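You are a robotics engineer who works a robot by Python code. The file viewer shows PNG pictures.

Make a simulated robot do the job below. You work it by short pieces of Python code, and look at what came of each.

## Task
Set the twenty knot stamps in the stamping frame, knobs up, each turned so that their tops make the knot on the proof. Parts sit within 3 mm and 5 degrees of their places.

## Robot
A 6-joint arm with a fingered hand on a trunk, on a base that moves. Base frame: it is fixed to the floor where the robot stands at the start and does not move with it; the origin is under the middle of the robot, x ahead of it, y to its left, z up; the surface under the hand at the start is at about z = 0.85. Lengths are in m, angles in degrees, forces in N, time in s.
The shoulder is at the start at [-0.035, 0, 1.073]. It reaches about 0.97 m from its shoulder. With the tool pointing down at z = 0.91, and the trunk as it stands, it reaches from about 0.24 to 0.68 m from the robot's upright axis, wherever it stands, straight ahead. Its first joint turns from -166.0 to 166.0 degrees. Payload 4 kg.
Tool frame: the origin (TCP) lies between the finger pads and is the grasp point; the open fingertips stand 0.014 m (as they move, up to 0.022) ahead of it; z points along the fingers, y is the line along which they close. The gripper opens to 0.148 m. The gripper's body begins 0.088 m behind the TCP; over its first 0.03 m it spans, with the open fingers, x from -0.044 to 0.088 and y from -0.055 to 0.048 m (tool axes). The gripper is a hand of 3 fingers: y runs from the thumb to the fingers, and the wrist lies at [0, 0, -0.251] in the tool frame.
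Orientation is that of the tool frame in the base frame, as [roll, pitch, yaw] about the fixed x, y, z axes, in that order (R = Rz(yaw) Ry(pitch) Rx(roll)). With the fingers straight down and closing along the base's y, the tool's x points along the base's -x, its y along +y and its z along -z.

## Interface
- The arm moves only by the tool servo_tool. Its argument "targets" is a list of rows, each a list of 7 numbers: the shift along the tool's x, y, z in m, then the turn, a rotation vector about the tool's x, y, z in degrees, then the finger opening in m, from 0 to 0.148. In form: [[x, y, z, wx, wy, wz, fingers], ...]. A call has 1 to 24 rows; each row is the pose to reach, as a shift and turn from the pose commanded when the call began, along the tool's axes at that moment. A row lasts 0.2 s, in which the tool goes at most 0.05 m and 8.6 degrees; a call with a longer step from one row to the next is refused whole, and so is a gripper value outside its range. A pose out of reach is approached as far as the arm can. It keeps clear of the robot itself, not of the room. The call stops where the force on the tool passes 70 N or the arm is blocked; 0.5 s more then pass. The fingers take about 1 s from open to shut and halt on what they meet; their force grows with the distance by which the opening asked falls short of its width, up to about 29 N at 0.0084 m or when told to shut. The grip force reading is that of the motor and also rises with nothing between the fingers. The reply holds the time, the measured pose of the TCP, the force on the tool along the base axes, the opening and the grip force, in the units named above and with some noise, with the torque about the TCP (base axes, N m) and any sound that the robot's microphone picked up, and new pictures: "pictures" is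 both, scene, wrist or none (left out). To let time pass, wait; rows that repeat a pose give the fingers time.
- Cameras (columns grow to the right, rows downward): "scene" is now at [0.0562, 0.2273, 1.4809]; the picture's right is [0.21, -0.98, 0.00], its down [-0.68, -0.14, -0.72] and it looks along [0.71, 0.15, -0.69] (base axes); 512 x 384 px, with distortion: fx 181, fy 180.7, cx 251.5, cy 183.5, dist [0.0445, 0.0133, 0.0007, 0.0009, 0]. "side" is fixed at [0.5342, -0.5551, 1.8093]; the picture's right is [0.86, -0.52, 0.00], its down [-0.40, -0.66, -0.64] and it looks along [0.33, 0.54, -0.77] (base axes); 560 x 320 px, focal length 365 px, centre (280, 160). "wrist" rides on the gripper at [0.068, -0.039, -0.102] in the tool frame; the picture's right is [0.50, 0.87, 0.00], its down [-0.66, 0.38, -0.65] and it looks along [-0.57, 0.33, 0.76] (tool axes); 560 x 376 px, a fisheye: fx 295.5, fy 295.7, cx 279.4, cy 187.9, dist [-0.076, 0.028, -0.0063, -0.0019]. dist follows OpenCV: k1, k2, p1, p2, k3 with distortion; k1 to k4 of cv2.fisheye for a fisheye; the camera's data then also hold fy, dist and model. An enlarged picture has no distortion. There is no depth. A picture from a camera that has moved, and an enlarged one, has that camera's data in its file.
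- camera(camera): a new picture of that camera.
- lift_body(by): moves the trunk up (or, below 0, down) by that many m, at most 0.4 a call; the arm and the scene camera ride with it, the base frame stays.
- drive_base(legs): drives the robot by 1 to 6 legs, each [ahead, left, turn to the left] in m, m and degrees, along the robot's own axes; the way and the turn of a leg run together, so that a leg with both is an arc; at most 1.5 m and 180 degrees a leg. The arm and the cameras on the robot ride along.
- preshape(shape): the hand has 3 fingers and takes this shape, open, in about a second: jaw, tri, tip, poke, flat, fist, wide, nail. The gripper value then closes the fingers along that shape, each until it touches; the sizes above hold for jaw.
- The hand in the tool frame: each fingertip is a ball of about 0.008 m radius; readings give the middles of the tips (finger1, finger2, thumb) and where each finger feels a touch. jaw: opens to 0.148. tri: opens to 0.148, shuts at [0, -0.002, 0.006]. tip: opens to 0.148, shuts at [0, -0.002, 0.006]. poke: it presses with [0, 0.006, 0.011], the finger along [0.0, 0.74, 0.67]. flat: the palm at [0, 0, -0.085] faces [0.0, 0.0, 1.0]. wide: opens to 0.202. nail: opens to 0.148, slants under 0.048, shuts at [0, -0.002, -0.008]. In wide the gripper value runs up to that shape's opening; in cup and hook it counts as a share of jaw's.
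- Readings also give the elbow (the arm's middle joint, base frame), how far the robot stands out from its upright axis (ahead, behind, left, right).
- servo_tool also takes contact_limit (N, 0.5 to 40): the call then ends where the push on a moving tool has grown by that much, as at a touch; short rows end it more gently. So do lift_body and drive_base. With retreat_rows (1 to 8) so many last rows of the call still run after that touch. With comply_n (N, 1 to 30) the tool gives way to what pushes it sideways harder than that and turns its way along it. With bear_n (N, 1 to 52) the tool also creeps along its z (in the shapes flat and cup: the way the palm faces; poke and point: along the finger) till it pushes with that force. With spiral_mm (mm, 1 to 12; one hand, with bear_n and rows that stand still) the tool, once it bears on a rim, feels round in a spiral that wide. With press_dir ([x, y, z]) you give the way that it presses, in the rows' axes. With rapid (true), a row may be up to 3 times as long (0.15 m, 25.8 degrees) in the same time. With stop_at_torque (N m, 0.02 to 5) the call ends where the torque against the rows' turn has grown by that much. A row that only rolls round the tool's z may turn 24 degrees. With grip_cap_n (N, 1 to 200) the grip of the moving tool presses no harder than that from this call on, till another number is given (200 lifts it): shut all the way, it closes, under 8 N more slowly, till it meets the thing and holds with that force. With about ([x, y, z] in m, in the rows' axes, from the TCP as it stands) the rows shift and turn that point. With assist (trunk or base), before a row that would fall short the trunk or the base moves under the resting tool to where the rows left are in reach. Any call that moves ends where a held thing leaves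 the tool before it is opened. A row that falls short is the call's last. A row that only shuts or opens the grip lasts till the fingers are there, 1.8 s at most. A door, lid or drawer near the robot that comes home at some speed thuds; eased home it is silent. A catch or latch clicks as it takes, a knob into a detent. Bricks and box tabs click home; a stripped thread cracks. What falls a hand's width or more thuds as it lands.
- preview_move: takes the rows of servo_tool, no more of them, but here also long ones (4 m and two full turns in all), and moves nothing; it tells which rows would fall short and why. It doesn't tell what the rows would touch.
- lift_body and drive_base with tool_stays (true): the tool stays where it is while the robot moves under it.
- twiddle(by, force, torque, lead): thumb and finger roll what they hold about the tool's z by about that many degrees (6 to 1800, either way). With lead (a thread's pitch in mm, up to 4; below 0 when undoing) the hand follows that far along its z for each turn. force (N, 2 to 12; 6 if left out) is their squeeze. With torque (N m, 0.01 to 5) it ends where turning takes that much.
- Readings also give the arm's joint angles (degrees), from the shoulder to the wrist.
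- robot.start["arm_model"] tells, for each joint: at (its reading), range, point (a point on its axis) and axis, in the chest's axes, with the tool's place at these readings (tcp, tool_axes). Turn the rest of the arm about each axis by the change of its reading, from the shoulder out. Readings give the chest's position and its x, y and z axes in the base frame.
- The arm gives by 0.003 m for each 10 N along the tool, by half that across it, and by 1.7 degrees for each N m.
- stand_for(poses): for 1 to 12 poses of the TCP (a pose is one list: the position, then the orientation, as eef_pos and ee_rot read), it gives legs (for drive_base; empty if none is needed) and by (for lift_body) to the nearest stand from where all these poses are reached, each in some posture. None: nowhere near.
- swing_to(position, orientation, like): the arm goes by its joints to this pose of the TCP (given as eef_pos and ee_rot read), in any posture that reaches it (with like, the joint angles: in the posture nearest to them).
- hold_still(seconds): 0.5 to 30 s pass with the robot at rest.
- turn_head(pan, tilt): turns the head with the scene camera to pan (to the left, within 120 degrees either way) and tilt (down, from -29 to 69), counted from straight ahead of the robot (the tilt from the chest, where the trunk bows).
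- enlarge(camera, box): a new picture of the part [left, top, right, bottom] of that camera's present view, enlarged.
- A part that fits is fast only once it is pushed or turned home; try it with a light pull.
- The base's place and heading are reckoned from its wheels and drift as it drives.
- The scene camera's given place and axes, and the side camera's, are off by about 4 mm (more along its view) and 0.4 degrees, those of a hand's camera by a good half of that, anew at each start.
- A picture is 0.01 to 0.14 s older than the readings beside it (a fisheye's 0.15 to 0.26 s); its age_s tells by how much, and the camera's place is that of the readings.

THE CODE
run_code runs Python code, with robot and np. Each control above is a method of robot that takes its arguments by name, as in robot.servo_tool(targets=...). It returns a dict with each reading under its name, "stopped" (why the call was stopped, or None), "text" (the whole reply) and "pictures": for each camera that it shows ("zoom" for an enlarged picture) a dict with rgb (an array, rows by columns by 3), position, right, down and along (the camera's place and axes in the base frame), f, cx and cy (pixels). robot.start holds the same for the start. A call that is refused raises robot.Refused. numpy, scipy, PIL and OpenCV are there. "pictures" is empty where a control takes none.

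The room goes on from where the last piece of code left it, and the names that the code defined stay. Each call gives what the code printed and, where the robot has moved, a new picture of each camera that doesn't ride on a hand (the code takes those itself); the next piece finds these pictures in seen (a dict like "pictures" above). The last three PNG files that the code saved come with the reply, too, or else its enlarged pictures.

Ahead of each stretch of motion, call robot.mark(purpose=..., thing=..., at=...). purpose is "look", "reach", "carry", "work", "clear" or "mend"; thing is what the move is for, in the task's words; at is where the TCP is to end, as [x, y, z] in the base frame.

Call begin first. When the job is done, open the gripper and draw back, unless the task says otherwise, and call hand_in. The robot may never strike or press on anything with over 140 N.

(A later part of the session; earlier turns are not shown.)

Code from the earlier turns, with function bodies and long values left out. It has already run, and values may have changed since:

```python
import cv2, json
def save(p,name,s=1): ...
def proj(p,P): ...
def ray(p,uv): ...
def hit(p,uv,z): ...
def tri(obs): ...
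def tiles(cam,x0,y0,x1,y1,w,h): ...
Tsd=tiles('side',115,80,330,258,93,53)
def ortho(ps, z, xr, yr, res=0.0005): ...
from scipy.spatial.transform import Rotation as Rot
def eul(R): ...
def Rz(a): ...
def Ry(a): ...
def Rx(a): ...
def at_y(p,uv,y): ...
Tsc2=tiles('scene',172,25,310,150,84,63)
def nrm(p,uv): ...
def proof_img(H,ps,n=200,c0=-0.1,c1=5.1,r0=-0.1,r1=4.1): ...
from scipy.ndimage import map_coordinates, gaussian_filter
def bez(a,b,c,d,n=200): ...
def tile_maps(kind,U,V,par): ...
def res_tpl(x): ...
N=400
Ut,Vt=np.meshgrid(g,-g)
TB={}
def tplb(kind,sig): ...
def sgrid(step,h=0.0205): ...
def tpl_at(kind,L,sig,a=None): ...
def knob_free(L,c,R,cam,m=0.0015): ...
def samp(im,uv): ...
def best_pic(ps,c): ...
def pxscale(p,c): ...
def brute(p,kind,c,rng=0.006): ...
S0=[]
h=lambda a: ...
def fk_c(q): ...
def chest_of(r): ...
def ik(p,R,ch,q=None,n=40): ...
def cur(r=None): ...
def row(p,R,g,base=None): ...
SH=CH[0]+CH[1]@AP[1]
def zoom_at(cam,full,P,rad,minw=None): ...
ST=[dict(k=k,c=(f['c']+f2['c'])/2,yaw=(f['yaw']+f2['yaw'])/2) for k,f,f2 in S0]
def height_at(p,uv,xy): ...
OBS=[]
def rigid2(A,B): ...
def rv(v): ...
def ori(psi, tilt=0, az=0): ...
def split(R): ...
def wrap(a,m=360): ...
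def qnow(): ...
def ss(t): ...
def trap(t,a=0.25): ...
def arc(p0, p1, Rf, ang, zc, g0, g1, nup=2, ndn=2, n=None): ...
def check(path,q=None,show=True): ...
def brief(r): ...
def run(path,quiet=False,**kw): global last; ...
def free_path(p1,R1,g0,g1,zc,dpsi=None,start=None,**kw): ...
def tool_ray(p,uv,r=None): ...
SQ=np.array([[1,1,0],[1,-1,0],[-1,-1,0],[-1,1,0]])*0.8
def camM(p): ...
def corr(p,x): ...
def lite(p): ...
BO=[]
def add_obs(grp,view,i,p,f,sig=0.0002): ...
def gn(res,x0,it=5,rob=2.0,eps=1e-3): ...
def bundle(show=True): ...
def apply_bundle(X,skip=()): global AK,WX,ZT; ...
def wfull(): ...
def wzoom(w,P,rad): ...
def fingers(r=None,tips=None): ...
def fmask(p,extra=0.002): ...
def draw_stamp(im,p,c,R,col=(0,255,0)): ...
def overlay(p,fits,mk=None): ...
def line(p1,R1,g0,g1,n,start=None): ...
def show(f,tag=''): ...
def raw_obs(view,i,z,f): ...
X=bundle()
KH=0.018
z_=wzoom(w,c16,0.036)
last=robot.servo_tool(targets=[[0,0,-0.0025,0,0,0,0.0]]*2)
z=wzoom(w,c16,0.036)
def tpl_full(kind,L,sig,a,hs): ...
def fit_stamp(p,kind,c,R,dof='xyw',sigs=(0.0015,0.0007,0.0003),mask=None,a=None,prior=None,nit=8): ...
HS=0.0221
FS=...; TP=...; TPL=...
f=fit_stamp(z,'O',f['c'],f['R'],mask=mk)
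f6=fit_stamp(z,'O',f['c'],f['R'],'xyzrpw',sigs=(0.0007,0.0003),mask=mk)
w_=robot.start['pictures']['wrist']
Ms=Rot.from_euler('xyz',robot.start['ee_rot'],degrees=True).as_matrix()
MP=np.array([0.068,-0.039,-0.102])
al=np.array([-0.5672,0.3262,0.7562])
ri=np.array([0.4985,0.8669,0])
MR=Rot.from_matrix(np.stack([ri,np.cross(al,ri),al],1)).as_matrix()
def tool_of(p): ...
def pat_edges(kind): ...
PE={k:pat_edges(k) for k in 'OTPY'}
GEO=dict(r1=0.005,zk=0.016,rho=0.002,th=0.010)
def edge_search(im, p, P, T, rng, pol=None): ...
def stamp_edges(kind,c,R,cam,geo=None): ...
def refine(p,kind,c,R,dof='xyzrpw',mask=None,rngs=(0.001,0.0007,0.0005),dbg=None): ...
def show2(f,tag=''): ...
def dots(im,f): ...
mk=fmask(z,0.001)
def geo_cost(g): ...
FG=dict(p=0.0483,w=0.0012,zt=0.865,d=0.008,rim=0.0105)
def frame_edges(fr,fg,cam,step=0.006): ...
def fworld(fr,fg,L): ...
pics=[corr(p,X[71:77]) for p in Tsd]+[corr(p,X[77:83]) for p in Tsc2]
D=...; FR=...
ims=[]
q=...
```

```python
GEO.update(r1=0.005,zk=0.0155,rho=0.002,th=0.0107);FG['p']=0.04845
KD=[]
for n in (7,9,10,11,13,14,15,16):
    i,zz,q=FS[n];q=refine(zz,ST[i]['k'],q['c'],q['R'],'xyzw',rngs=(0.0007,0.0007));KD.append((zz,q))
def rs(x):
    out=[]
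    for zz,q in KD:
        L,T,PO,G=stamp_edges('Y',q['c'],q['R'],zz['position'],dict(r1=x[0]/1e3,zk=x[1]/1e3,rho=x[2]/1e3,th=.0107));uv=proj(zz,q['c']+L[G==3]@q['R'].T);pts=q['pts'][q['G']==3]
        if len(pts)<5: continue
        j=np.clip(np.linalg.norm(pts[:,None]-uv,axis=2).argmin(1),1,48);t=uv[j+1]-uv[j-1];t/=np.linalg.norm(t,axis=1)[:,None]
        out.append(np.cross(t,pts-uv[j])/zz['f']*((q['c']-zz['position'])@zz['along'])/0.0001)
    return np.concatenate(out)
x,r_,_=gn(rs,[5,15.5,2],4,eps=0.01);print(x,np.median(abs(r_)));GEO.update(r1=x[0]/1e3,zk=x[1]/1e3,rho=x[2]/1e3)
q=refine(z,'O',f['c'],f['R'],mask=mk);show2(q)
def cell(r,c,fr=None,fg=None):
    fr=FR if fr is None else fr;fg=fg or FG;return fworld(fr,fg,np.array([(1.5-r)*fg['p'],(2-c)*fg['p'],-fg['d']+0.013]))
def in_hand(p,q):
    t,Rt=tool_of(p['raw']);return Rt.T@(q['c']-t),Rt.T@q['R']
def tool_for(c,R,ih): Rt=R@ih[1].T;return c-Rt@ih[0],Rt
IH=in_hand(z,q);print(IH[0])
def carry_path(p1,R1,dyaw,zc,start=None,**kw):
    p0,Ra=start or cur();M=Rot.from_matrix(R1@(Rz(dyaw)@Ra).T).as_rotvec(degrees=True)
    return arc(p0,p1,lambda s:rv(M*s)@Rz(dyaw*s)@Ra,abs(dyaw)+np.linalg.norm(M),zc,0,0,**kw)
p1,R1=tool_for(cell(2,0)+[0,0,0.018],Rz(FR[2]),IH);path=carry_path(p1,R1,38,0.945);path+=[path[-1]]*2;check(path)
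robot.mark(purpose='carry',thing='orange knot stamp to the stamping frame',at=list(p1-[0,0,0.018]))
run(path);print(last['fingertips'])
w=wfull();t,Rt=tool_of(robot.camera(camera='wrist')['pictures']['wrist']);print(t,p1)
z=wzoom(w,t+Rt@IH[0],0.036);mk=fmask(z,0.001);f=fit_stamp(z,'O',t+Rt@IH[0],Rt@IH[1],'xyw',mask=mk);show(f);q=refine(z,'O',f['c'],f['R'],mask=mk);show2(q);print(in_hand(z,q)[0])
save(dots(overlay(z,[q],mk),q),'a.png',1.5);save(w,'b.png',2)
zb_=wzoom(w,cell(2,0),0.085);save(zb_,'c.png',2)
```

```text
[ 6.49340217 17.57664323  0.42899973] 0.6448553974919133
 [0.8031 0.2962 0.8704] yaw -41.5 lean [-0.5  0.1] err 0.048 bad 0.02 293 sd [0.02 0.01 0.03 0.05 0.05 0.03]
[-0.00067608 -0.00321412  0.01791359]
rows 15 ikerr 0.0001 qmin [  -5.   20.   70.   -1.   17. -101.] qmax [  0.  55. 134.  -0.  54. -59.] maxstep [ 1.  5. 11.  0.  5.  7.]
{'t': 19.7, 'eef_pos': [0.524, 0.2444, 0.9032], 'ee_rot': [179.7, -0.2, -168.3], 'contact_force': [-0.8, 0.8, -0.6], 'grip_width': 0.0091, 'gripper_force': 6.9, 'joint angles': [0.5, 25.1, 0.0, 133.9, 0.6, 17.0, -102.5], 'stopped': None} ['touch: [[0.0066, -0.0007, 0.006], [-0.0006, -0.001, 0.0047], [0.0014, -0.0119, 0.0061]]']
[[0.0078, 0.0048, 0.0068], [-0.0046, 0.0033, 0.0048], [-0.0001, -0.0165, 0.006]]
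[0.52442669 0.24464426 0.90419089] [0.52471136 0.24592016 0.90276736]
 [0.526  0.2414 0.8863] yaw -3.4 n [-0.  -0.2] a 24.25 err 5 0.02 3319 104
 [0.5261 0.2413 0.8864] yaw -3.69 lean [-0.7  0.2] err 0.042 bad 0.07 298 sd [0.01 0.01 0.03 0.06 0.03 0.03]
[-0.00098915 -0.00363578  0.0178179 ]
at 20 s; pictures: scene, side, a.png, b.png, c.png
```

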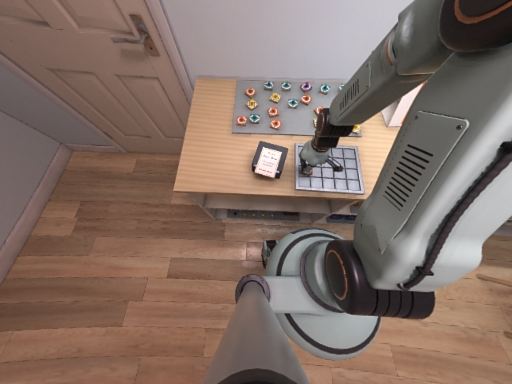

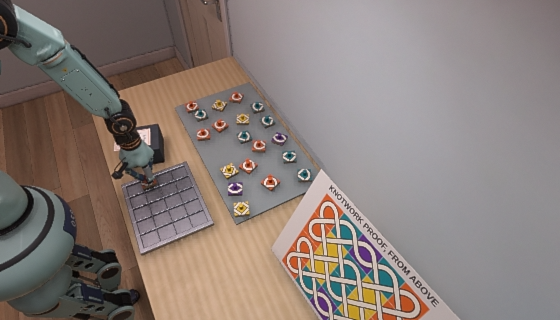

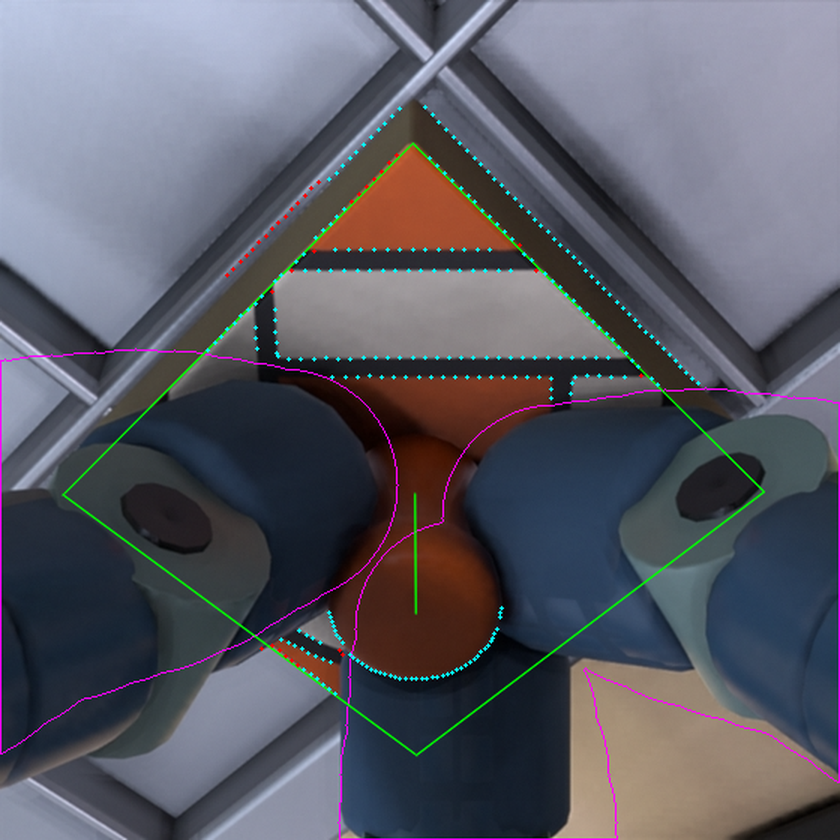

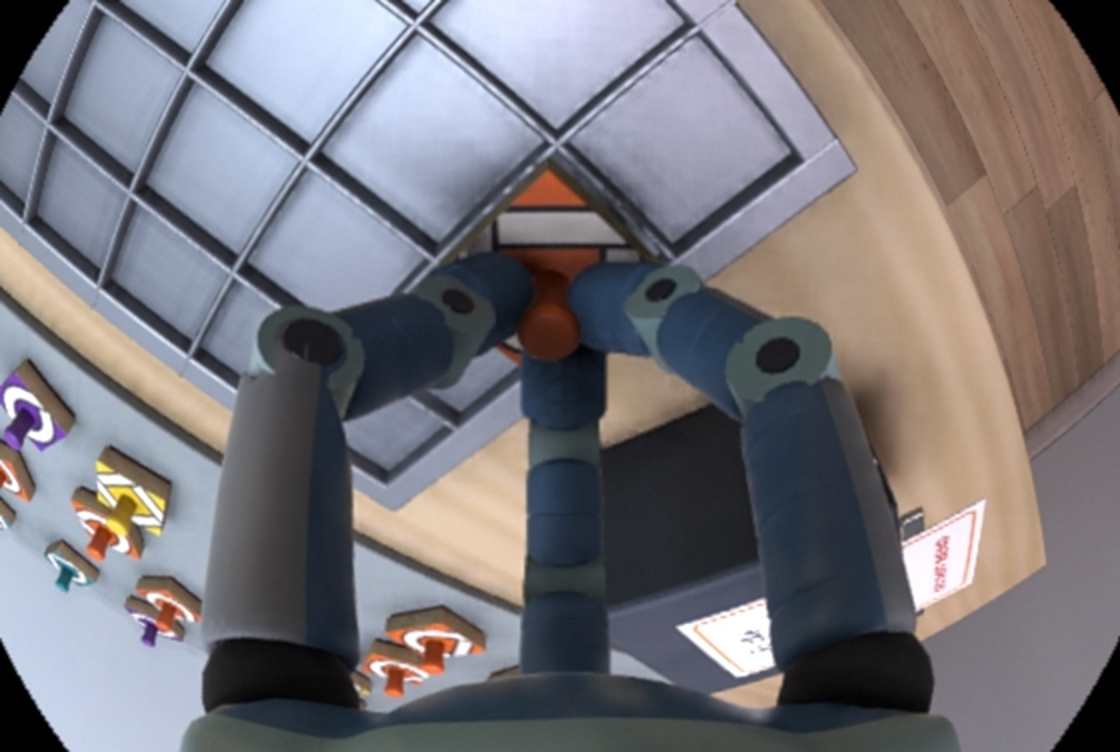

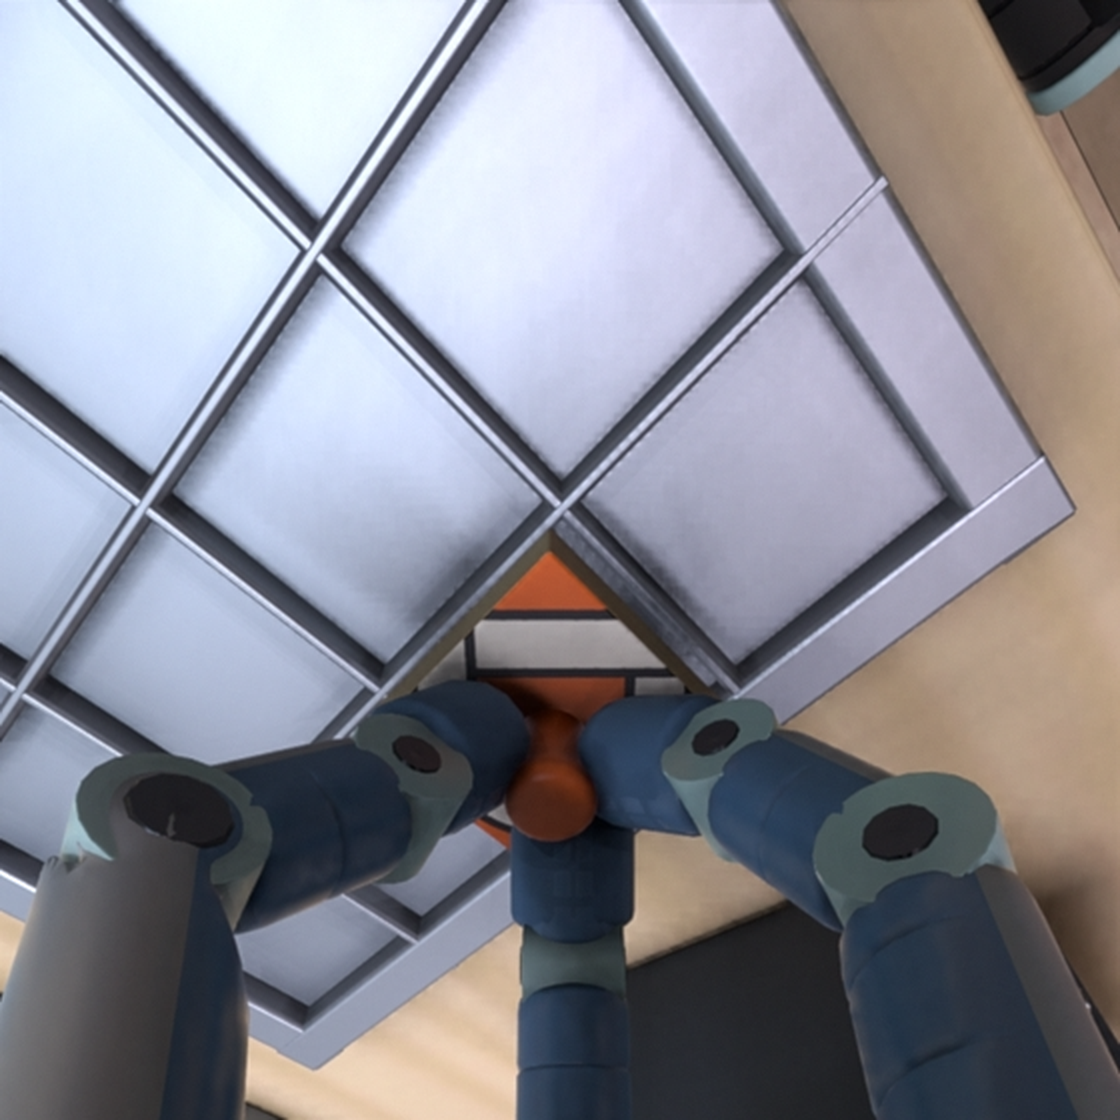

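```python
def occluded(P,cam,bodies,m=0.001):
    occ=np.zeros(len(P),bool)
    for c,R in bodies:
        o=(P-c)@R;d=(cam-P)@R
        for lo,hi in (([-HS-m,-HS-m,-0.013],[HS+m,HS+m,m*0.5]),([-0.007-m,-0.007-m,0],[0.007+m,0.007+m,KH+m])):
            with np.errstate(divide='ignore',invalid='ignore'): a=(np.array(lo)-o)/d;b=(np.array(hi)-o)/d
            t0=np.minimum(a,b).max(1);t1=np.maximum(a,b).min(1);occ|=(t1>np.maximum(t0,0))&(t0<1)
    return occ
PLACED={} # (r,c)->dict(k, local c, local yaw)
def fpose(): return np.array([FR[0],FR[1],FG['zt']]),Rz(FR[2])
def placed_bodies(F): return [(F[0]+F[1]@v['c'],F[1]@Rz(v['yaw'])) for v in PLACED.values()]
def fit_frame(ps,F=None,extra=(),masks=None,rngs=(0.003,0.002,0.001,0.0007),geo=False,tilt=0.3,step=0.003):
    F=F or fpose();F0=F[1].copy();ims=[cv2.GaussianBlur(p['rgb'].astype(np.float32),(0,0),0.8) for p in ps];fg=dict(FG)
    for rng in rngs:
        D=[];fr=[F[0][0],F[0][1],np.degrees(np.arctan2(F[1][1,0],F[1][0,0]))]
        for n_,(p,im) in enumerate(zip(ps,ims)):
            L,T,PO,G,CE=frame_edges(fr,fg,p['position'],step);P=F[0]+L@F[1].T;uv=proj(p,P);H,W=im.shape[:2]
            ok=(uv[:,0]>12)&(uv[:,0]<W-12)&(uv[:,1]>12)&(uv[:,1]<H-12)&((P-p['position'])@p['along']>0.03)&~np.isin(CE,[r*5+c for r,c in PLACED])
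            ok&=~occluded(P,p['position'],placed_bodies(F)+list(extra),0.0005+rng)
            if masks and ok.any(): ok[ok]=masks[n_](P[ok],uv[ok],rng)
            if ok.sum()<5: continue
            n,q,st,sc=edge_search(im,p,P[ok],T[ok]@F[1].T,rng,PO[ok]@F[1].T)
            dL=[(frame_edges(fr,dict(fg,**{k:fg[k]+1e-8}),p['position'],step)[0]-L)[ok]/1e-8 for k in (geo or ())]
            D.append((p,L[ok],n,q,np.clip((st-3)/10,0,1),sc,G[ok],dL))
        def pose(x): return F[0]+x[:3]*1e-3,rv(x[3:6])@F[1]
        def rs(x):
            c,R=pose(x);return np.concatenate([((proj(p,c+(L+sum(a*b*1e-3 for a,b in zip(dL,x[6:])))@R.T)-q)*n).sum(1)/sc/0.00015*wt for p,L,n,q,wt,sc,G,dL in D]+[np.degrees(R[:2,2])/tilt*5])
        x,r,J=gn(rs,np.zeros(6+len(geo or ())),3,rob=1.5);F=pose(x)
        for k,v in zip(geo or (),x[6:]): fg[k]+=v*1e-3
    wt=np.concatenate([d[4] for d in D]);G=np.concatenate([d[6] for d in D]);ok=wt>.5;r=r[:-2][ok]/wt[ok]*0.15
    return dict(F=F,c=F[0],R=F[1],yaw=float(np.degrees(np.arctan2(F[1][1,0],F[1][0,0]))),err=float(np.median(abs(r))),bad=float((abs(r)>.5).mean()),n=int(ok.sum()),sd=np.sqrt(np.diag(np.linalg.pinv(J.T@J))),fg=fg,D=D,byG=[round(float(np.median(abs(r[G[ok]==k]))),2) if (G[ok]==k).any() else None for k in range(3)])
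def fdots(ff,k=0,s=2):
    p,L,n,q,wt,sc,G,dL=ff['D'][k];im=cv2.resize(p['rgb'],None,fx=s,fy=s);u=proj(p,ff['c']+L@ff['R'].T);e=abs(((u-q)*n).sum(1))/sc
    for a,b,w_ in zip(u,e,wt): cv2.circle(im,(int(a[0]*s+s/2),int(a[1]*s+s/2)),2,(0,255,0) if b<0.0003 and w_>.5 else (255,0,0),-1)
    return im
def lcell(r,c): return np.array([(1.5-r)*FG['p'],(2-c)*FG['p'],-FG['d']+0.013])
def rel(F,q,r,c): return F[1].T@(q['c']-F[0])-lcell(r,c),Rot.from_matrix(F[1].T@q['R']).as_rotvec(degrees=True)
ps=[zb_,wzoom(w,cell(1,2),0.07)];ms=[fmask(p,0.003) for p in ps]
ff=fit_frame(ps,extra=[(q['c'],q['R'])],masks=ms);show2(ff);print(ff['byG'],rel(ff['F'],q,2,0))
f2=fit_frame(ps,ff['F'],extra=[(q['c'],q['R'])],masks=ms,rngs=(0.001,0.0007),geo=('w','d','rim'));show2(f2);print(f2['fg'],f2['byG'],rel(f2['F'],q,2,0))
save(fdots(ff),'a.png')
sd=corr(robot.camera(camera='side')['pictures']['side'],X[71:77]);zs1=corr(zoom_at('side',sd,q['c'],0.045),X[71:77]);zs2=corr(zoom_at('side',sd,cell(2,2),0.12),X[71:77])
fs=fit_frame([zs2],extra=[(q['c'],q['R'])],tilt=0.01);show2(fs)
cs=fs['c']+fs['R']@ff['R'].T@(q['c']-ff['c']);Rs=fs['R']@ff['R'].T@q['R']
im=cv2.resize(zs1['rgb'],None,fx=2,fy=2)
for dz in (0,-0.0107): cv2.polylines(im,[np.round((proj(zs1,cs+(SQ/0.8*HS+[0,0,dz])@Rs.T)*2+.5)*16).astype(np.int32)],True,(0,255,0),1,cv2.LINE_AA,4)
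save(im,'b.png')
```

```text
[0.5461 0.1473 0.863 ] yaw -3.71 lean [-0.  -0.2] err 0.127 bad 0.12 626 sd [0.01 0.01 0.01 0.01 0.01 0.01]
[0.07, 0.24, 0.13] (array([-0.00178019, -0.0043179 ,  0.01810663]), array([-0.35614938, -0.67260512,  0.0114841 ]))
 [0.5464 0.1474 0.8627] yaw -3.71 lean [ 0.  -0.1] err 0.161 bad 0.09 693 sd [0.01 0.01 0.04 0.01 0.01 0.01 0.02 0.02 0.02]
{'p': 0.04845, 'w': np.float64(0.001104403411143614), 'zt': np.float64(0.8618341571521436), 'd': np.float64(0.008679166317298278), 'rim': np.float64(0.011508921619519217)} [0.19, 0.19, 0.09] (array([-0.00212059, -0.00444365,  0.01848448]), array([-0.29208056, -0.71510453,  0.01479539]))
 [0.5438 0.1466 0.8591] yaw -3.88 lean [-0.  -0.1] err 0.059 bad 0.08 530 sd [0.01 0.06 0.09 0.   0.   0.01]
at 20 s; pictures: a.png, b.png
```

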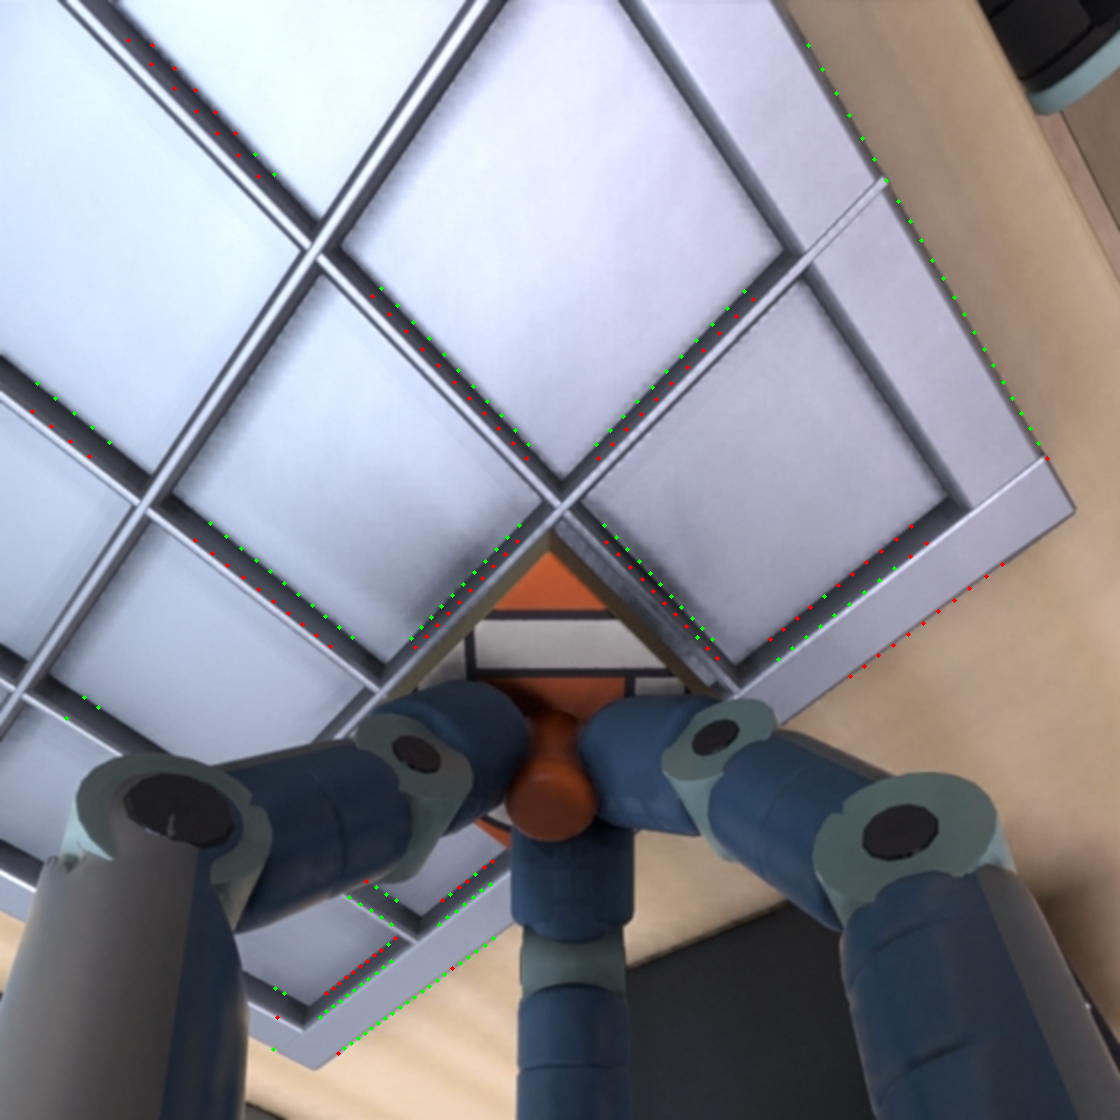

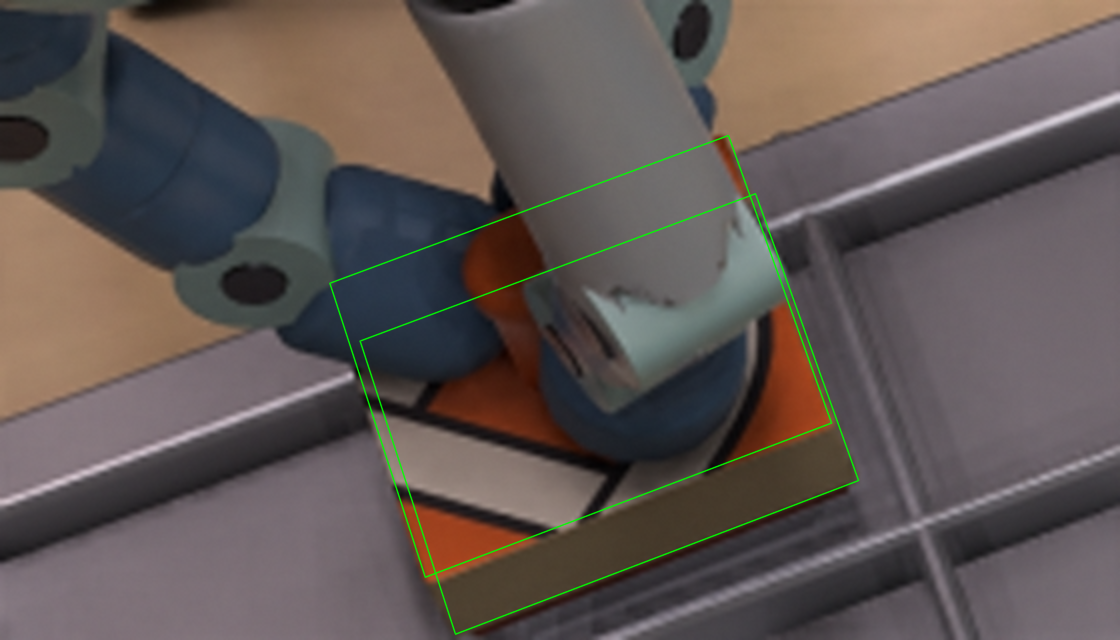

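```python
def lower_in(z,q,F,r,c,tyaw,left=0.0002,lim=5):
    global last
    t,Rt=tool_of(z['raw']);ih=in_hand(z,q);cT=F[0]+F[1]@lcell(r,c);RT=F[1]@Rz(tyaw);hgt=(q['c']-cT)@F[1][:,2];rows=[]
    hs_=[max(hgt-0.003,0.012),max(min(hgt-0.006,0.0125),0.011),0.006,0.002,left];fr=[0.7,1,1,1,1];M=Rot.from_matrix(RT@q['R'].T).as_rotvec(degrees=True)
    for hh,a in zip(hs_,fr):
        lat=(q['c']-cT)-hgt*F[1][:,2];p,R=tool_for(cT+F[1][:,2]*hh+lat*(1-a),rv(M*a)@q['R'],ih);rows.append(row(p,R,0,(t,Rt)))
    last=robot.servo_tool(targets=rows+[rows[-1]],contact_limit=lim);brief(last)
def look_held(kind,ih,rad=0.036):
    w=wfull();t,Rt=tool_of(robot.camera(camera='wrist')['pictures']['wrist']);c=t+Rt@ih[0]
    z=wzoom(w,c,rad);mk=fmask(z,0.001);f=fit_stamp(z,kind,c,Rt@ih[1],'xyw',mask=mk);q=refine(z,kind,f['c'],f['R'],mask=mk);return w,z,q,mk
def look_frame(w,r,c,extra,F=None,rngs=(0.003,0.002,0.001,0.0007)):
    cam=w['position'];ps=[wzoom(w,cell(r,c),0.085)];pc=np.array([FR[0],FR[1],FG['zt']]);m=(pc+cell(r,c))/2
    if ((m-cam)@w['along'])/np.linalg.norm(m-cam)>0.6 and np.linalg.norm(m-cell(r,c))>0.03: ps.append(wzoom(w,m+(m-cell(r,c))*0.5,0.07))
    return fit_frame(ps,F,extra=extra,masks=[fmask(p,0.003) for p in ps],rngs=rngs)
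Fm=((ff['c']+f2['c'])/2,ff['R'])
lower_in(z,q,Fm,2,0,0)
IH=in_hand(z,q);w,z,q,mk=look_held('O',IH);show2(q);ff=look_frame(w,2,0,[(q['c'],q['R'])],Fm);show2(ff);print(ff['byG'],rel(ff['F'],q,2,0))
save(dots(overlay(z,[q],mk),q),'a.png',1.5)
sd=corr(robot.camera(camera='side')['pictures']['side'],X[71:77]);save(zoom_at('side',sd,q['c'],0.045),'b.png',2)
```

```text
{'t': 21.4, 'eef_pos': [0.5272, 0.248, 0.8875], 'ee_rot': [179.3, -0.4, -168.4], 'contact_force': [-0.4, 0.0, 0.7], 'grip_width': 0.0094, 'gripper_force': 8.2, 'joint angles': [0.2, 28.2, 0.0, 132.8, 2.2, 15.5, -103.8], 'stopped': "stopped in row 6: the force on the tool changed by as much as was asked; the commanded pose now lies on the row's line, as far along as the tool got"} ['touch: [[0.006, -0.0005, 0.0062], [-0.0011, -0.0014, 0.0056], [0.0002, -0.0123, 0.0076]]']
 [0.5276 0.2451 0.8688] yaw -3.9 lean [0.1 0.8] err 0.054 bad 0.02 322 sd [0.01 0.01 0.03 0.04 0.03 0.03]
 [0.5455 0.1471 0.8613] yaw -3.83 lean [-0.1 -0.2] err 0.18 bad 0.13 512 sd [0.01 0.02 0.02 0.02 0.01 0.01]
[0.18, 0.18, 0.19] (array([-0.00013369, -0.00032034,  0.00215523]), array([-0.93673983,  0.10883068, -0.07168958]))
at 21 s; pictures: scene, side, a.png, b.png
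```

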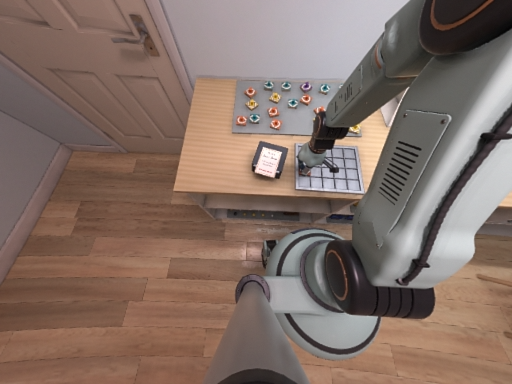

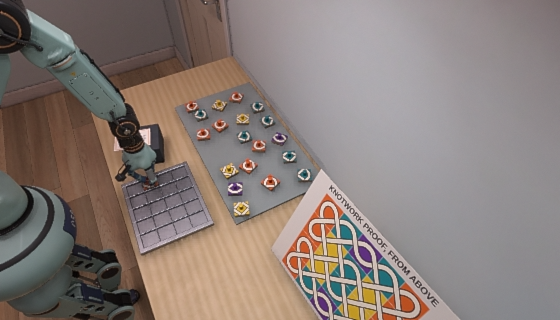

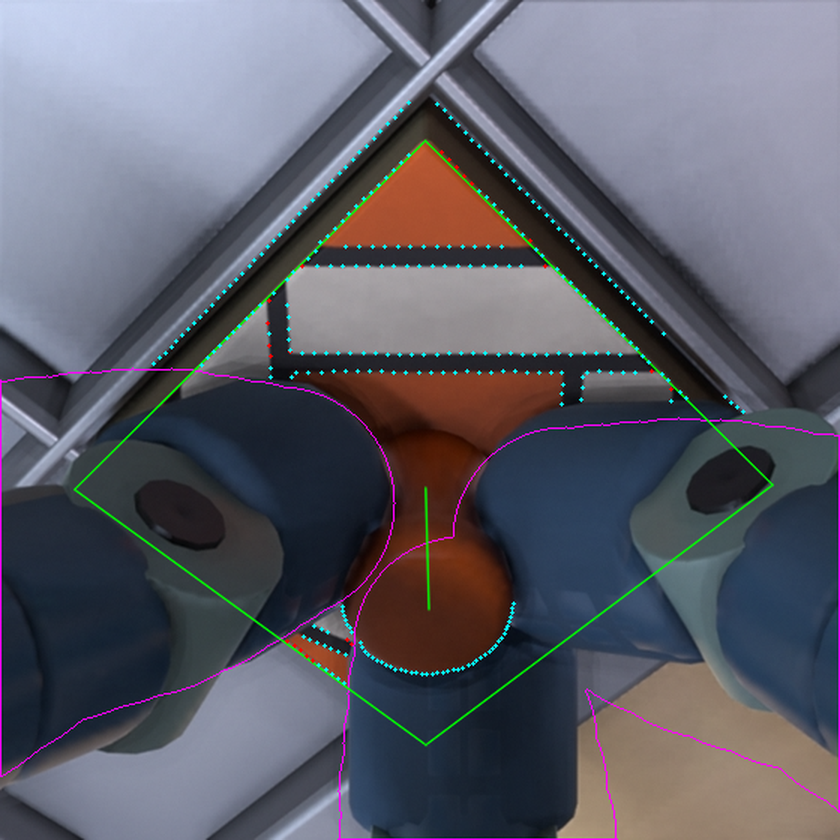

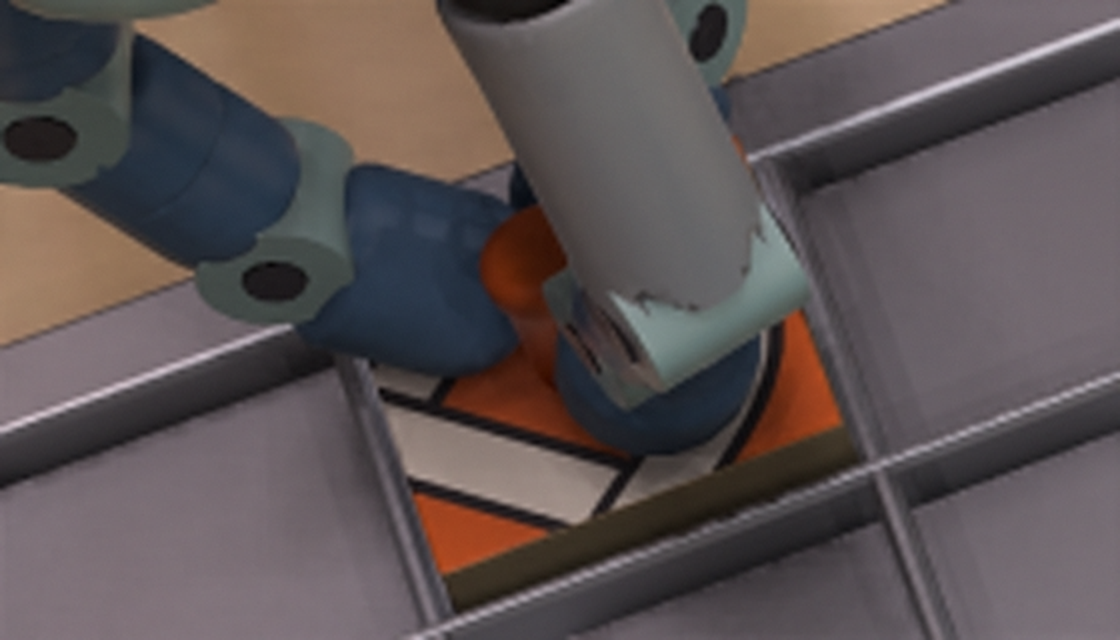

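```python
BO.clear()
for i,(k,f,f2) in enumerate(S0):
    if i==16: continue
    for grp,T,g in (('side',Tsd,f),('scene',Tsc2,f2)):
        p=best_pic(T,g['c']);add_obs(grp,None,i,p,fit_stamp(p,k,g['c'],g['R'],'xywa',sigs=(0.0005,),nit=5))
for n,(i,zz,g) in enumerate(OBS):
    if i!=16: add_obs('wrist',0 if n<13 else 1,i,zz,fit_stamp(zz,ST[i]['k'],g['c'],g['R'],'xywa',sigs=(0.0004,),nit=5))
W0=np.array([-1.4,-0.3,-2.6,0,0,0])
def bundle(show=True):
    views=sorted({o[1] for o in BO if o[1] is not None});x0=np.zeros(60+5+18+6*len(views))
    for i,s in enumerate(ST): x0[3*i:3*i+3]=[s['c'][0]*1e3,s['c'][1]*1e3,s['yaw']]
    x0[60]=872;x0[61:65]=24.25;x0[65:71]=W0;gi={'wrist':65,'side':71,'scene':77}
    def res(x):
        out=[];cache={};PP=[np.r_[x[3*i:3*i+2],x[60]]*1e-3+(SQ*x[61+'OTPY'.index(ST[i]['k'])]*1e-3)@cv2.Rodrigues(np.array([0,0,np.radians(x[3*i+2])]))[0].T for i in range(20)]
        for grp,v,i,p,uv,sig in BO:
            key=(grp,v)
            if key not in cache: cache[key]=corr(p,x[gi[grp]:gi[grp]+6]+(x[83+6*views.index(v):][:6] if v is not None else 0))
            q=dict(cache[key]);q.update(f=p['f'],cx=p['cx'],cy=p['cy']);P=PP[i]
            out.append(((proj(q,P)-uv)/p['f']*((P[0]-q['position'])@q['along'])/sig).ravel())
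        pr=np.r_[[50]*60,0.8,[.2]*4,[1.2]*3,[.2]*3,[8]*3,[.6]*3,[8]*3,[.6]*3,([.9]*3+[.1]*3)*len(views)]
        return np.r_[np.concatenate(out),(x-x0)/pr]
    x,r,J=gn(res,x0,2);sd=np.sqrt(np.diag(np.linalg.inv(J.T@J)))
    if show: print('rms',r.std().round(2),'z',x[60].round(2),sd[60].round(2),'a',x[61:65].round(2),'\nwrist',x[65:71].round(2),sd[65:71].round(2),'\nviews',x[83:].reshape(-1,6).round(2).tolist())
    return x
WXold=WX.copy();X=bundle();apply_bundle(X,skip=(16,));AK={k:0.02425 for k in 'OTPY'}
w,z,q,mk=look_held('O',IH);ff=look_frame(w,2,0,[(q['c'],q['R'])],(Fm[0]+[-.002,-.001,.002],Fm[1]));show2(ff);print(rel(ff['F'],q,2,0),in_hand(z,q)[0])
FR=np.array([ff['c'][0]-0.0005,ff['c'][1]-0.001,-3.8]);FG['zt']=ff['c'][2]
ONMAT=set(range(20))-{16};PLACED[(2,0)]=dict(k='O',c=lcell(2,0)+[0,0,0.001],yaw=0.,i=16)
def sdbox(P,c,R,hx):
    d=abs((P-c)@R)-hx;return np.linalg.norm(np.maximum(d,0),axis=1)+np.minimum(d.max(1),0)
def hand_spheres(g):
    r=max(g,0.008)/2+0.008;S=[]
    for a,b,ra,rb in fingers(tips=[[r*np.cos(t),r*np.sin(t),0.006] for t in np.radians([30,150,270])]):
        S+=[np.r_[a+(b-a)*t,ra+(rb-ra)*min(1,2*t)] for t in np.linspace(0,1,5)]
    return np.array(S+[[0,0,-0.125,0.058],[0,0,-0.19,0.055],[0,0,-0.25,0.065],[0.075,-0.043,-0.11,0.027]])
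SB=np.array([[x,y,-0.013,0.001] for x in (-HS,0,HS) for y in (-HS,0,HS)])
def clearance(p,R,g,bodies,held=None):
    S=hand_spheres(g);P=p+S[:,:3]@R.T;r=S[:,3]
    if held is not None: P=np.vstack([P,p+(held[0]+SB[:,:3]@held[1].T)@R.T]);r=np.r_[r,SB[:,3]]
    d=[sdbox(P,np.array([0.565,0.385,0.89]),Rz(-17),[0.072,0.062,0.043]),1.048+0.042*P[:,1]-P[:,0],sdbox(P,np.array([0.86,-0.35,1.0]),Rz(2),[0.12,0.21,0.15])]
    for c,Rb in bodies:
        if np.linalg.norm((c-p)[:2])>0.2: continue
        d.append(sdbox(P,c-[0,0,0.0065],Rb,[HS,HS,0.0065])+(0.002 if held is not None else 0));o=P-c
        d.append(np.hypot(np.maximum(np.hypot(o[:,0],o[:,1])-0.007,0),np.maximum(o[:,2]-KH,0)))
    return (np.min(d,0)-r).min()
def mat_bodies(on): return [(ST[i]['c'],Rz(ST[i]['yaw'])) for i in on]
TY={(0,0):0,(2,0):0,(1,0):90,(3,0):90,(1,4):180,(3,4):180,(0,4):-90,(2,4):-90,(0,1):0,(0,3):0,(1,2):0,(2,2):180,(3,1):180,(3,3):180,(0,2):0,(3,2):0,(1,1):0,(2,1):0,(1,3):0,(2,3):0}
GH=0.0125
def need_tilt(c,elb=26):
    az=np.degrees(np.arctan2(c[1]-SH[1],c[0]-SH[0]));ch=chest_of(last);q=None
    for t in range(0,45):
        R=ori(az,t,az);q,e=ik(c+[0,0,GH]-0.006*R[:,2],R,ch,[-az,55,40,0,60,-90])
        if e<3e-4 and q[2]>=elb: return t,az
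for i in sorted(ONMAT): print(i,ST[i]['k'],ST[i]['c'].round(4),round(ST[i]['yaw'],1),need_tilt(ST[i]['c']),need_tilt(ST[i]['c'],21)[0])
```

```text
rms 0.24 z 871.86 0.71 a [24.18 24.19 24.17 24.17] 
wrist [-1.61  0.3  -2.3   0.08  0.13  0.07] [1.11 1.03 0.96 0.07 0.12 0.13] 
views [[0.38, 0.34, 0.66, 0.1, 0.08, 0.09], [-0.52, -0.01, -0.44, -0.07, -0.04, -0.06]]
 [0.5438 0.1458 0.8634] yaw -3.84 lean [-0.1 -0.2] err 0.186 bad 0.17 527 sd [0.01 0.02 0.02 0.02 0.01 0.01]
(array([-9.82765967e-05, -3.16172986e-04,  2.11409002e-03]), array([-0.93515084, -0.03896131, -0.21409528])) [ 0.00112956 -0.00458186  0.01549325]
0 O [0.9484 0.4677 0.8719] 136.1 (21, np.float64(15.935449831792301)) 20
1 T [0.9919 0.3761 0.8719] 168.8 (27, np.float64(9.015682565014739)) 26
2 T [0.986  0.2898 0.8719] 179.1 (23, np.float64(3.0832188908321414)) 22
3 P [0.9806 0.1919 0.8719] 33.1 (22, np.float64(-3.8275115291459842)) 21
4 T [0.9663 0.1039 0.8719] 65.9 (21, np.float64(-10.144290993745836)) 20
5 T [0.967  0.0109 0.8719] -28.3 (27, np.float64(-16.47299095823893)) 26
6 Y [0.8716 0.4604 0.8719] 40.4 (4, np.float64(17.03717544196068)) 3
7 Y [0.9137 0.3459 0.8719] 61.0 (7, np.float64(7.666867408437498)) 7
8 T [0.8779 0.2644 0.8719] -6.8 (0, np.float64(1.4955741731892027)) 0
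9 O [0.9013 0.1989 0.8719] 147.3 (4, np.float64(-3.690647742028716)) 3
10 O [0.8575 0.0434 0.8719] 17.8 (0, np.float64(-16.465417195283546)) 0
11 O [0.8281 0.1393 0.8719] 112.0 (0, np.float64(-9.232816428000016)) 0
12 O [0.8275 0.3595 0.8719] -165.3 (0, np.float64(9.821375177764143)) 0
13 O [0.7773 0.5079 0.8719] 83.3 (0, np.float64(23.390980206281853)) 0
14 T [0.7897 0.4476 0.8719] -4.8 (0, np.float64(18.077420262603592)) 0
15 O [0.7575 0.3494 0.8719] -110.9 (0, np.float64(10.018255101228746)) 0
17 Y [0.7648 0.153  0.8719] 4.1 (0, np.float64(-8.915879723130434)) 0
18 P [0.7498 0.0787 0.8719] 62.5 (0, np.float64(-16.14170354939085)) 0
19 Y [0.7325 0.0023 0.8719] 68.0 (0, np.float64(-23.49638110657504)) 0
at 21 s; pictures: 234_zoom.png, 235_zoom.png, 236_zoom.png
```

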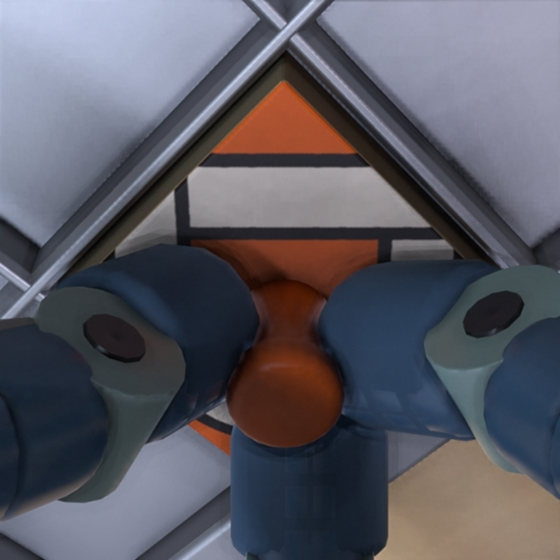

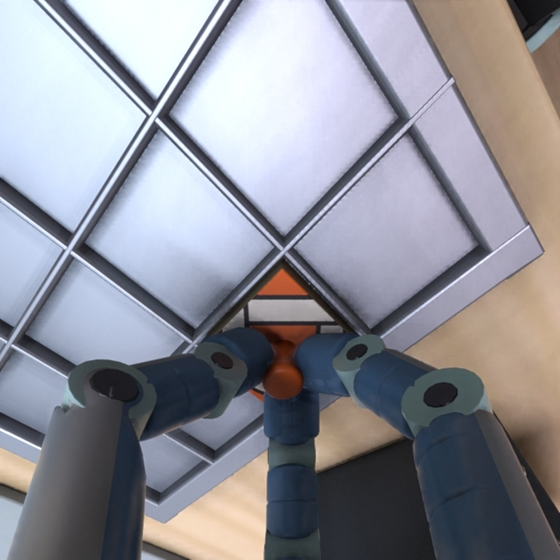

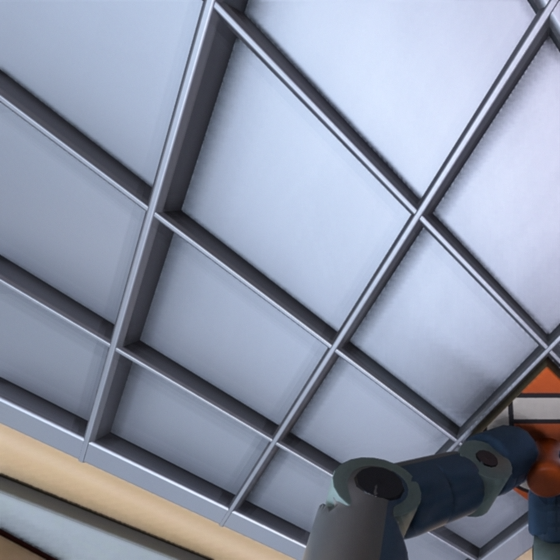

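```python
TILT={i:need_tilt(ST[i]['c']) for i in ONMAT}
GOPEN=0.036;GREL=0.026;SEAT=0.0015
def grasp_pose(c,R,t): return c+[0,0,GH+0.0012*t/27]-0.006*R[:,2]
def hover_of(pg,R): d=np.array([0,0,1.])-R[:,2];return pg+0.027*d/np.linalg.norm(d)
def dyaw_for(k,yaw,rc,want):
    m={'O':360,'T':360,'P':180,'Y':90}[k];return want+wrap(FR[2]+TY[rc]-yaw-want,m)
def seatpose(rc,F=None): F=F or fpose();return F[0]+F[1]@(lcell(*rc)+[0,0,SEAT]),F[1]@Rz(TY[rc])
def make_carry(start,cs,Rs,ih,rc,dy,bodies,hov=0.0175):
    cT,RT=seatpose(rc);p1,R1=tool_for(cT+[0,0,hov],Rz(dy)@Rz(np.degrees(np.arctan2(Rs[1,0],Rs[0,0]))),ih)
    best=None
    for dz in (0.048,0.065,0.085,0.10):
        path=carry_path(p1,R1,dy,start[0][2]+dz,start=start);d=dense(start,path)
        cl=min(clearance(p,R,0.01,bodies,ih) for p,R,g in d[4:-5])
        if best is None or cl>best[1]+0.002: best=(path,cl)
        if cl>0.008: break
    return best
def dense(start,path,k=2):
    out=[];a=(start[0],start[1],path[0][2])
    for b in path:
        out+=[(a[0]+(b[0]-a[0])*j/k,b[1] if j*2>=k else a[1],b[2]) for j in range(1,k+1)];a=b
    return out
def make_reach(start,i,psi,bodies):
    t,az=TILT[i];R=ori(psi,t,az);pg=grasp_pose(ST[i]['c'],R,t);ph=hover_of(pg,R);best=None
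    ps0=split(start[1])[1]
    for dz in (0.04,0.06,0.08,0.095):
        path=free_path(ph,R,GREL,GOPEN,pg[2]+dz,dpsi=psi-start[2],start=start[:2],nup=1,ndn=0 if dz<0.05 else 1);d=dense(start,path)
        cl=min(clearance(p,Rr,g,bodies) for p,Rr,g in d[3:])
        if best is None or cl>best[1]+0.002: best=(path,cl)
        if cl>0.007: break
    return best[0],best[1],pg,R
def simulate(jobs,start,qq,on,placed,show=True):
    on=set(on);placed=list(placed)
    for i,rc,psi,want in jobs:
        s=ST[i];pb=[seatpose(r) for r in placed]
        path,cl,pg,R=make_reach(start,i,psi,mat_bodies(on)+pb);ok1,Q1=check(path+[(pg,R,0)],qq,False);on.discard(i)
        cg=clearance(pg,R,GOPEN,mat_bodies(on));ih=(R.T@(s['c']-pg),R.T@Rz(s['yaw']));dy=dyaw_for(s['k'],s['yaw'],rc,want)
        p2,cl2=make_carry((pg,R),s['c'],Rz(s['yaw']),ih,rc,dy,mat_bodies(on)+pb);pe=p2[-1][0]-[0,0,0.0175];Re=p2[-1][1]
        ok2,Q2=check(p2+[(pe,Re,0)],Q1[-1],False);cp=clearance(pe,Re,GREL,pb)
        print(i,s['k'],rc,'psi',psi,'dy',round(dy),'| reach',len(path),ok1,'cl',round(cl*1e3),round(cg*1e3),'step',abs(np.diff(Q1,axis=0)).max().round(),'| carry',len(p2),ok2,'cl',round(cl2*1e3),round(cp*1e3),'step',abs(np.diff(Q2,axis=0)).max().round(),'q6',Q2[:,5].min().round(),Q2[:,5].max().round(),'end',Q2[-1].round().tolist())
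        start=(pe,Re,psi+dy);qq=Q2[-1];placed.append(rc)
JOBS=[(7,(1,1),12,25),(6,(2,1),25,-44),(9,(3,4),-15,29),(8,(3,3),15,-177),(3,(0,2),-154,-36),(0,(1,4),-134,41),(5,(0,3),-166,25),(4,(2,2),-160,110),(18,(3,2),-60,-66),
      (2,(1,2),-147,177),(14,(3,1),30,-179),(1,(0,1),-141,188),(11,(3,0),35,-25),(10,(0,0),3,-21),(12,(2,4),-30,72),(19,(2,3),20,-72),(15,(0,4),-35,17),(17,(1,3),-12,-8),(13,(1,0),-20,3)]
PSI=split(cur()[1])[1]
simulate(JOBS,cur()+(PSI,),qnow(),ONMAT,PLACED)
```

```text
7 Y (1, 1) psi 12 dy 25 | reach 14 True cl 16 23 step 15.0 | carry 16 True cl 20 24 step 15.0 q6 -162.0 -94.0 end [11.0, 30.0, 129.0, 25.0, 14.0, -162.0]
6 Y (2, 1) psi 25 dy -44 | reach 13 True cl 19 21 step 14.0 | carry 17 True cl 10 5 step 14.0 q6 -98.0 -73.0 end [8.0, 27.0, 136.0, -5.0, 9.0, -73.0]
9 O (3, 4) psi -15 dy 29 | reach 13 True cl 20 17 step 14.0 | carry 18 True cl 16 91 step 13.0 q6 -167.0 -79.0 end [36.0, 28.0, 136.0, 28.0, 13.0, -167.0]
8 T (3, 3) psi 15 dy -177 | reach 15 True cl 20 54 step 13.0 | carry 33 True cl 21 7 step 7.0 q6 -104.0 40.0 end [26.0, 27.0, 138.0, 9.0, 12.0, 37.0]
3 P (0, 2) psi -154 dy -37 | reach 17 True cl 19 24 step 11.0 | carry 15 False cl 16 22 step 18.0 q6 60.0 201.0 end [7.0, 32.0, 129.0, -108.0, 12.0, 201.0]
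0 O (1, 4) psi -134 dy 40 | reach 15 False cl 19 41 step 19.0 | carry 21 True cl 16 31 step 14.0 q6 -77.0 60.0 end [39.0, 37.0, 117.0, 47.0, 33.0, -77.0]
5 T (0, 3) psi -166 dy 25 | reach 14 True cl 19 27 step 14.0 | carry 15 True cl 16 5 step 24.0 q6 -94.0 59.0 end [28.0, 33.0, 130.0, 120.0, 20.0, -94.0]
4 T (2, 2) psi -160 dy 110 | reach 12 True cl 19 42 step 28.0 | carry 22 True cl 16 8 step 15.0 q6 -96.0 60.0 end [28.0, 34.0, 123.0, 32.0, 37.0, -96.0]
18 P (3, 2) psi -60 dy -66 | reach 9 True cl 20 18 step 8.0 | carry 15 True cl 17 2 step 8.0 q6 -47.0 14.0 end [18.0, 26.0, 140.0, 7.0, 10.0, 11.0]
2 T (1, 2) psi -147 dy 177 | reach 17 True cl 19 32 step 11.0 | carry 33 True cl 18 4 step 13.0 q6 -129.0 60.0 end [12.0, 42.0, 103.0, -5.0, 54.0, -128.0]
14 T (3, 1) psi 30 dy -179 | reach 13 True cl 20 11 step 6.0 | carry 33 True cl 10 2 step 8.0 q6 -101.0 48.0 end [9.0, 25.0, 142.0, 4.0, 9.0, 46.0]
1 T (0, 1) psi -141 dy 187 | reach 17 True cl 7 33 step 11.0 | carry 35 True cl 22 7 step 12.0 q6 -134.0 60.0 end [3.0, 48.0, 90.0, -9.0, 63.0, -133.0]
11 O (3, 0) psi 35 dy -26 | reach 8 True cl 20 10 step 7.0 | carry 15 True cl 16 3 step 12.0 q6 -135.0 -99.0 end [0.0, 25.0, 142.0, 0.0, 9.0, -99.0]
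10 O (0, 0) psi 3 dy -22 | reach 14 True cl 20 71 step 14.0 | carry 13 True cl 17 4 step 16.0 q6 -110.0 -73.0 end [1.0, 35.0, 115.0, 0.0, 26.0, -73.0]
12 O (2, 4) psi -30 dy 71 | reach 9 True cl 15 28 step 11.0 | carry 17 True cl 17 4 step 14.0 q6 -167.0 -50.0 end [30.0, 31.0, 126.0, 6.0, 19.0, -167.0]
19 Y (2, 3) psi 20 dy -72 | reach 8 True cl 20 71 step 10.0 | carry 16 True cl 18 3 step 8.0 q6 -135.0 -66.0 end [23.0, 29.0, 130.0, 6.0, 17.0, -67.0]
15 O (0, 4) psi -35 dy 17 | reach 12 True cl 20 50 step 7.0 | carry 15 True cl 18 8 step 7.0 q6 -100.0 -44.0 end [25.0, 38.0, 108.0, 4.0, 30.0, -100.0]
17 Y (1, 3) psi -12 dy -8 | reach 7 True cl 20 147 step 7.0 | carry 11 True cl 17 4 step 8.0 q6 -95.0 -88.0 end [21.0, 33.0, 121.0, 4.0, 23.0, -95.0]
13 O (1, 0) psi -20 dy 3 | reach 15 True cl 8 78 step 9.0 | carry 14 True cl 10 3 step 11.0 q6 -74.0 -46.0 end [1.0, 31.0, 124.0, 0.0, 20.0, -74.0]
at 21 s; pictures: none, as the robot has not moved
```

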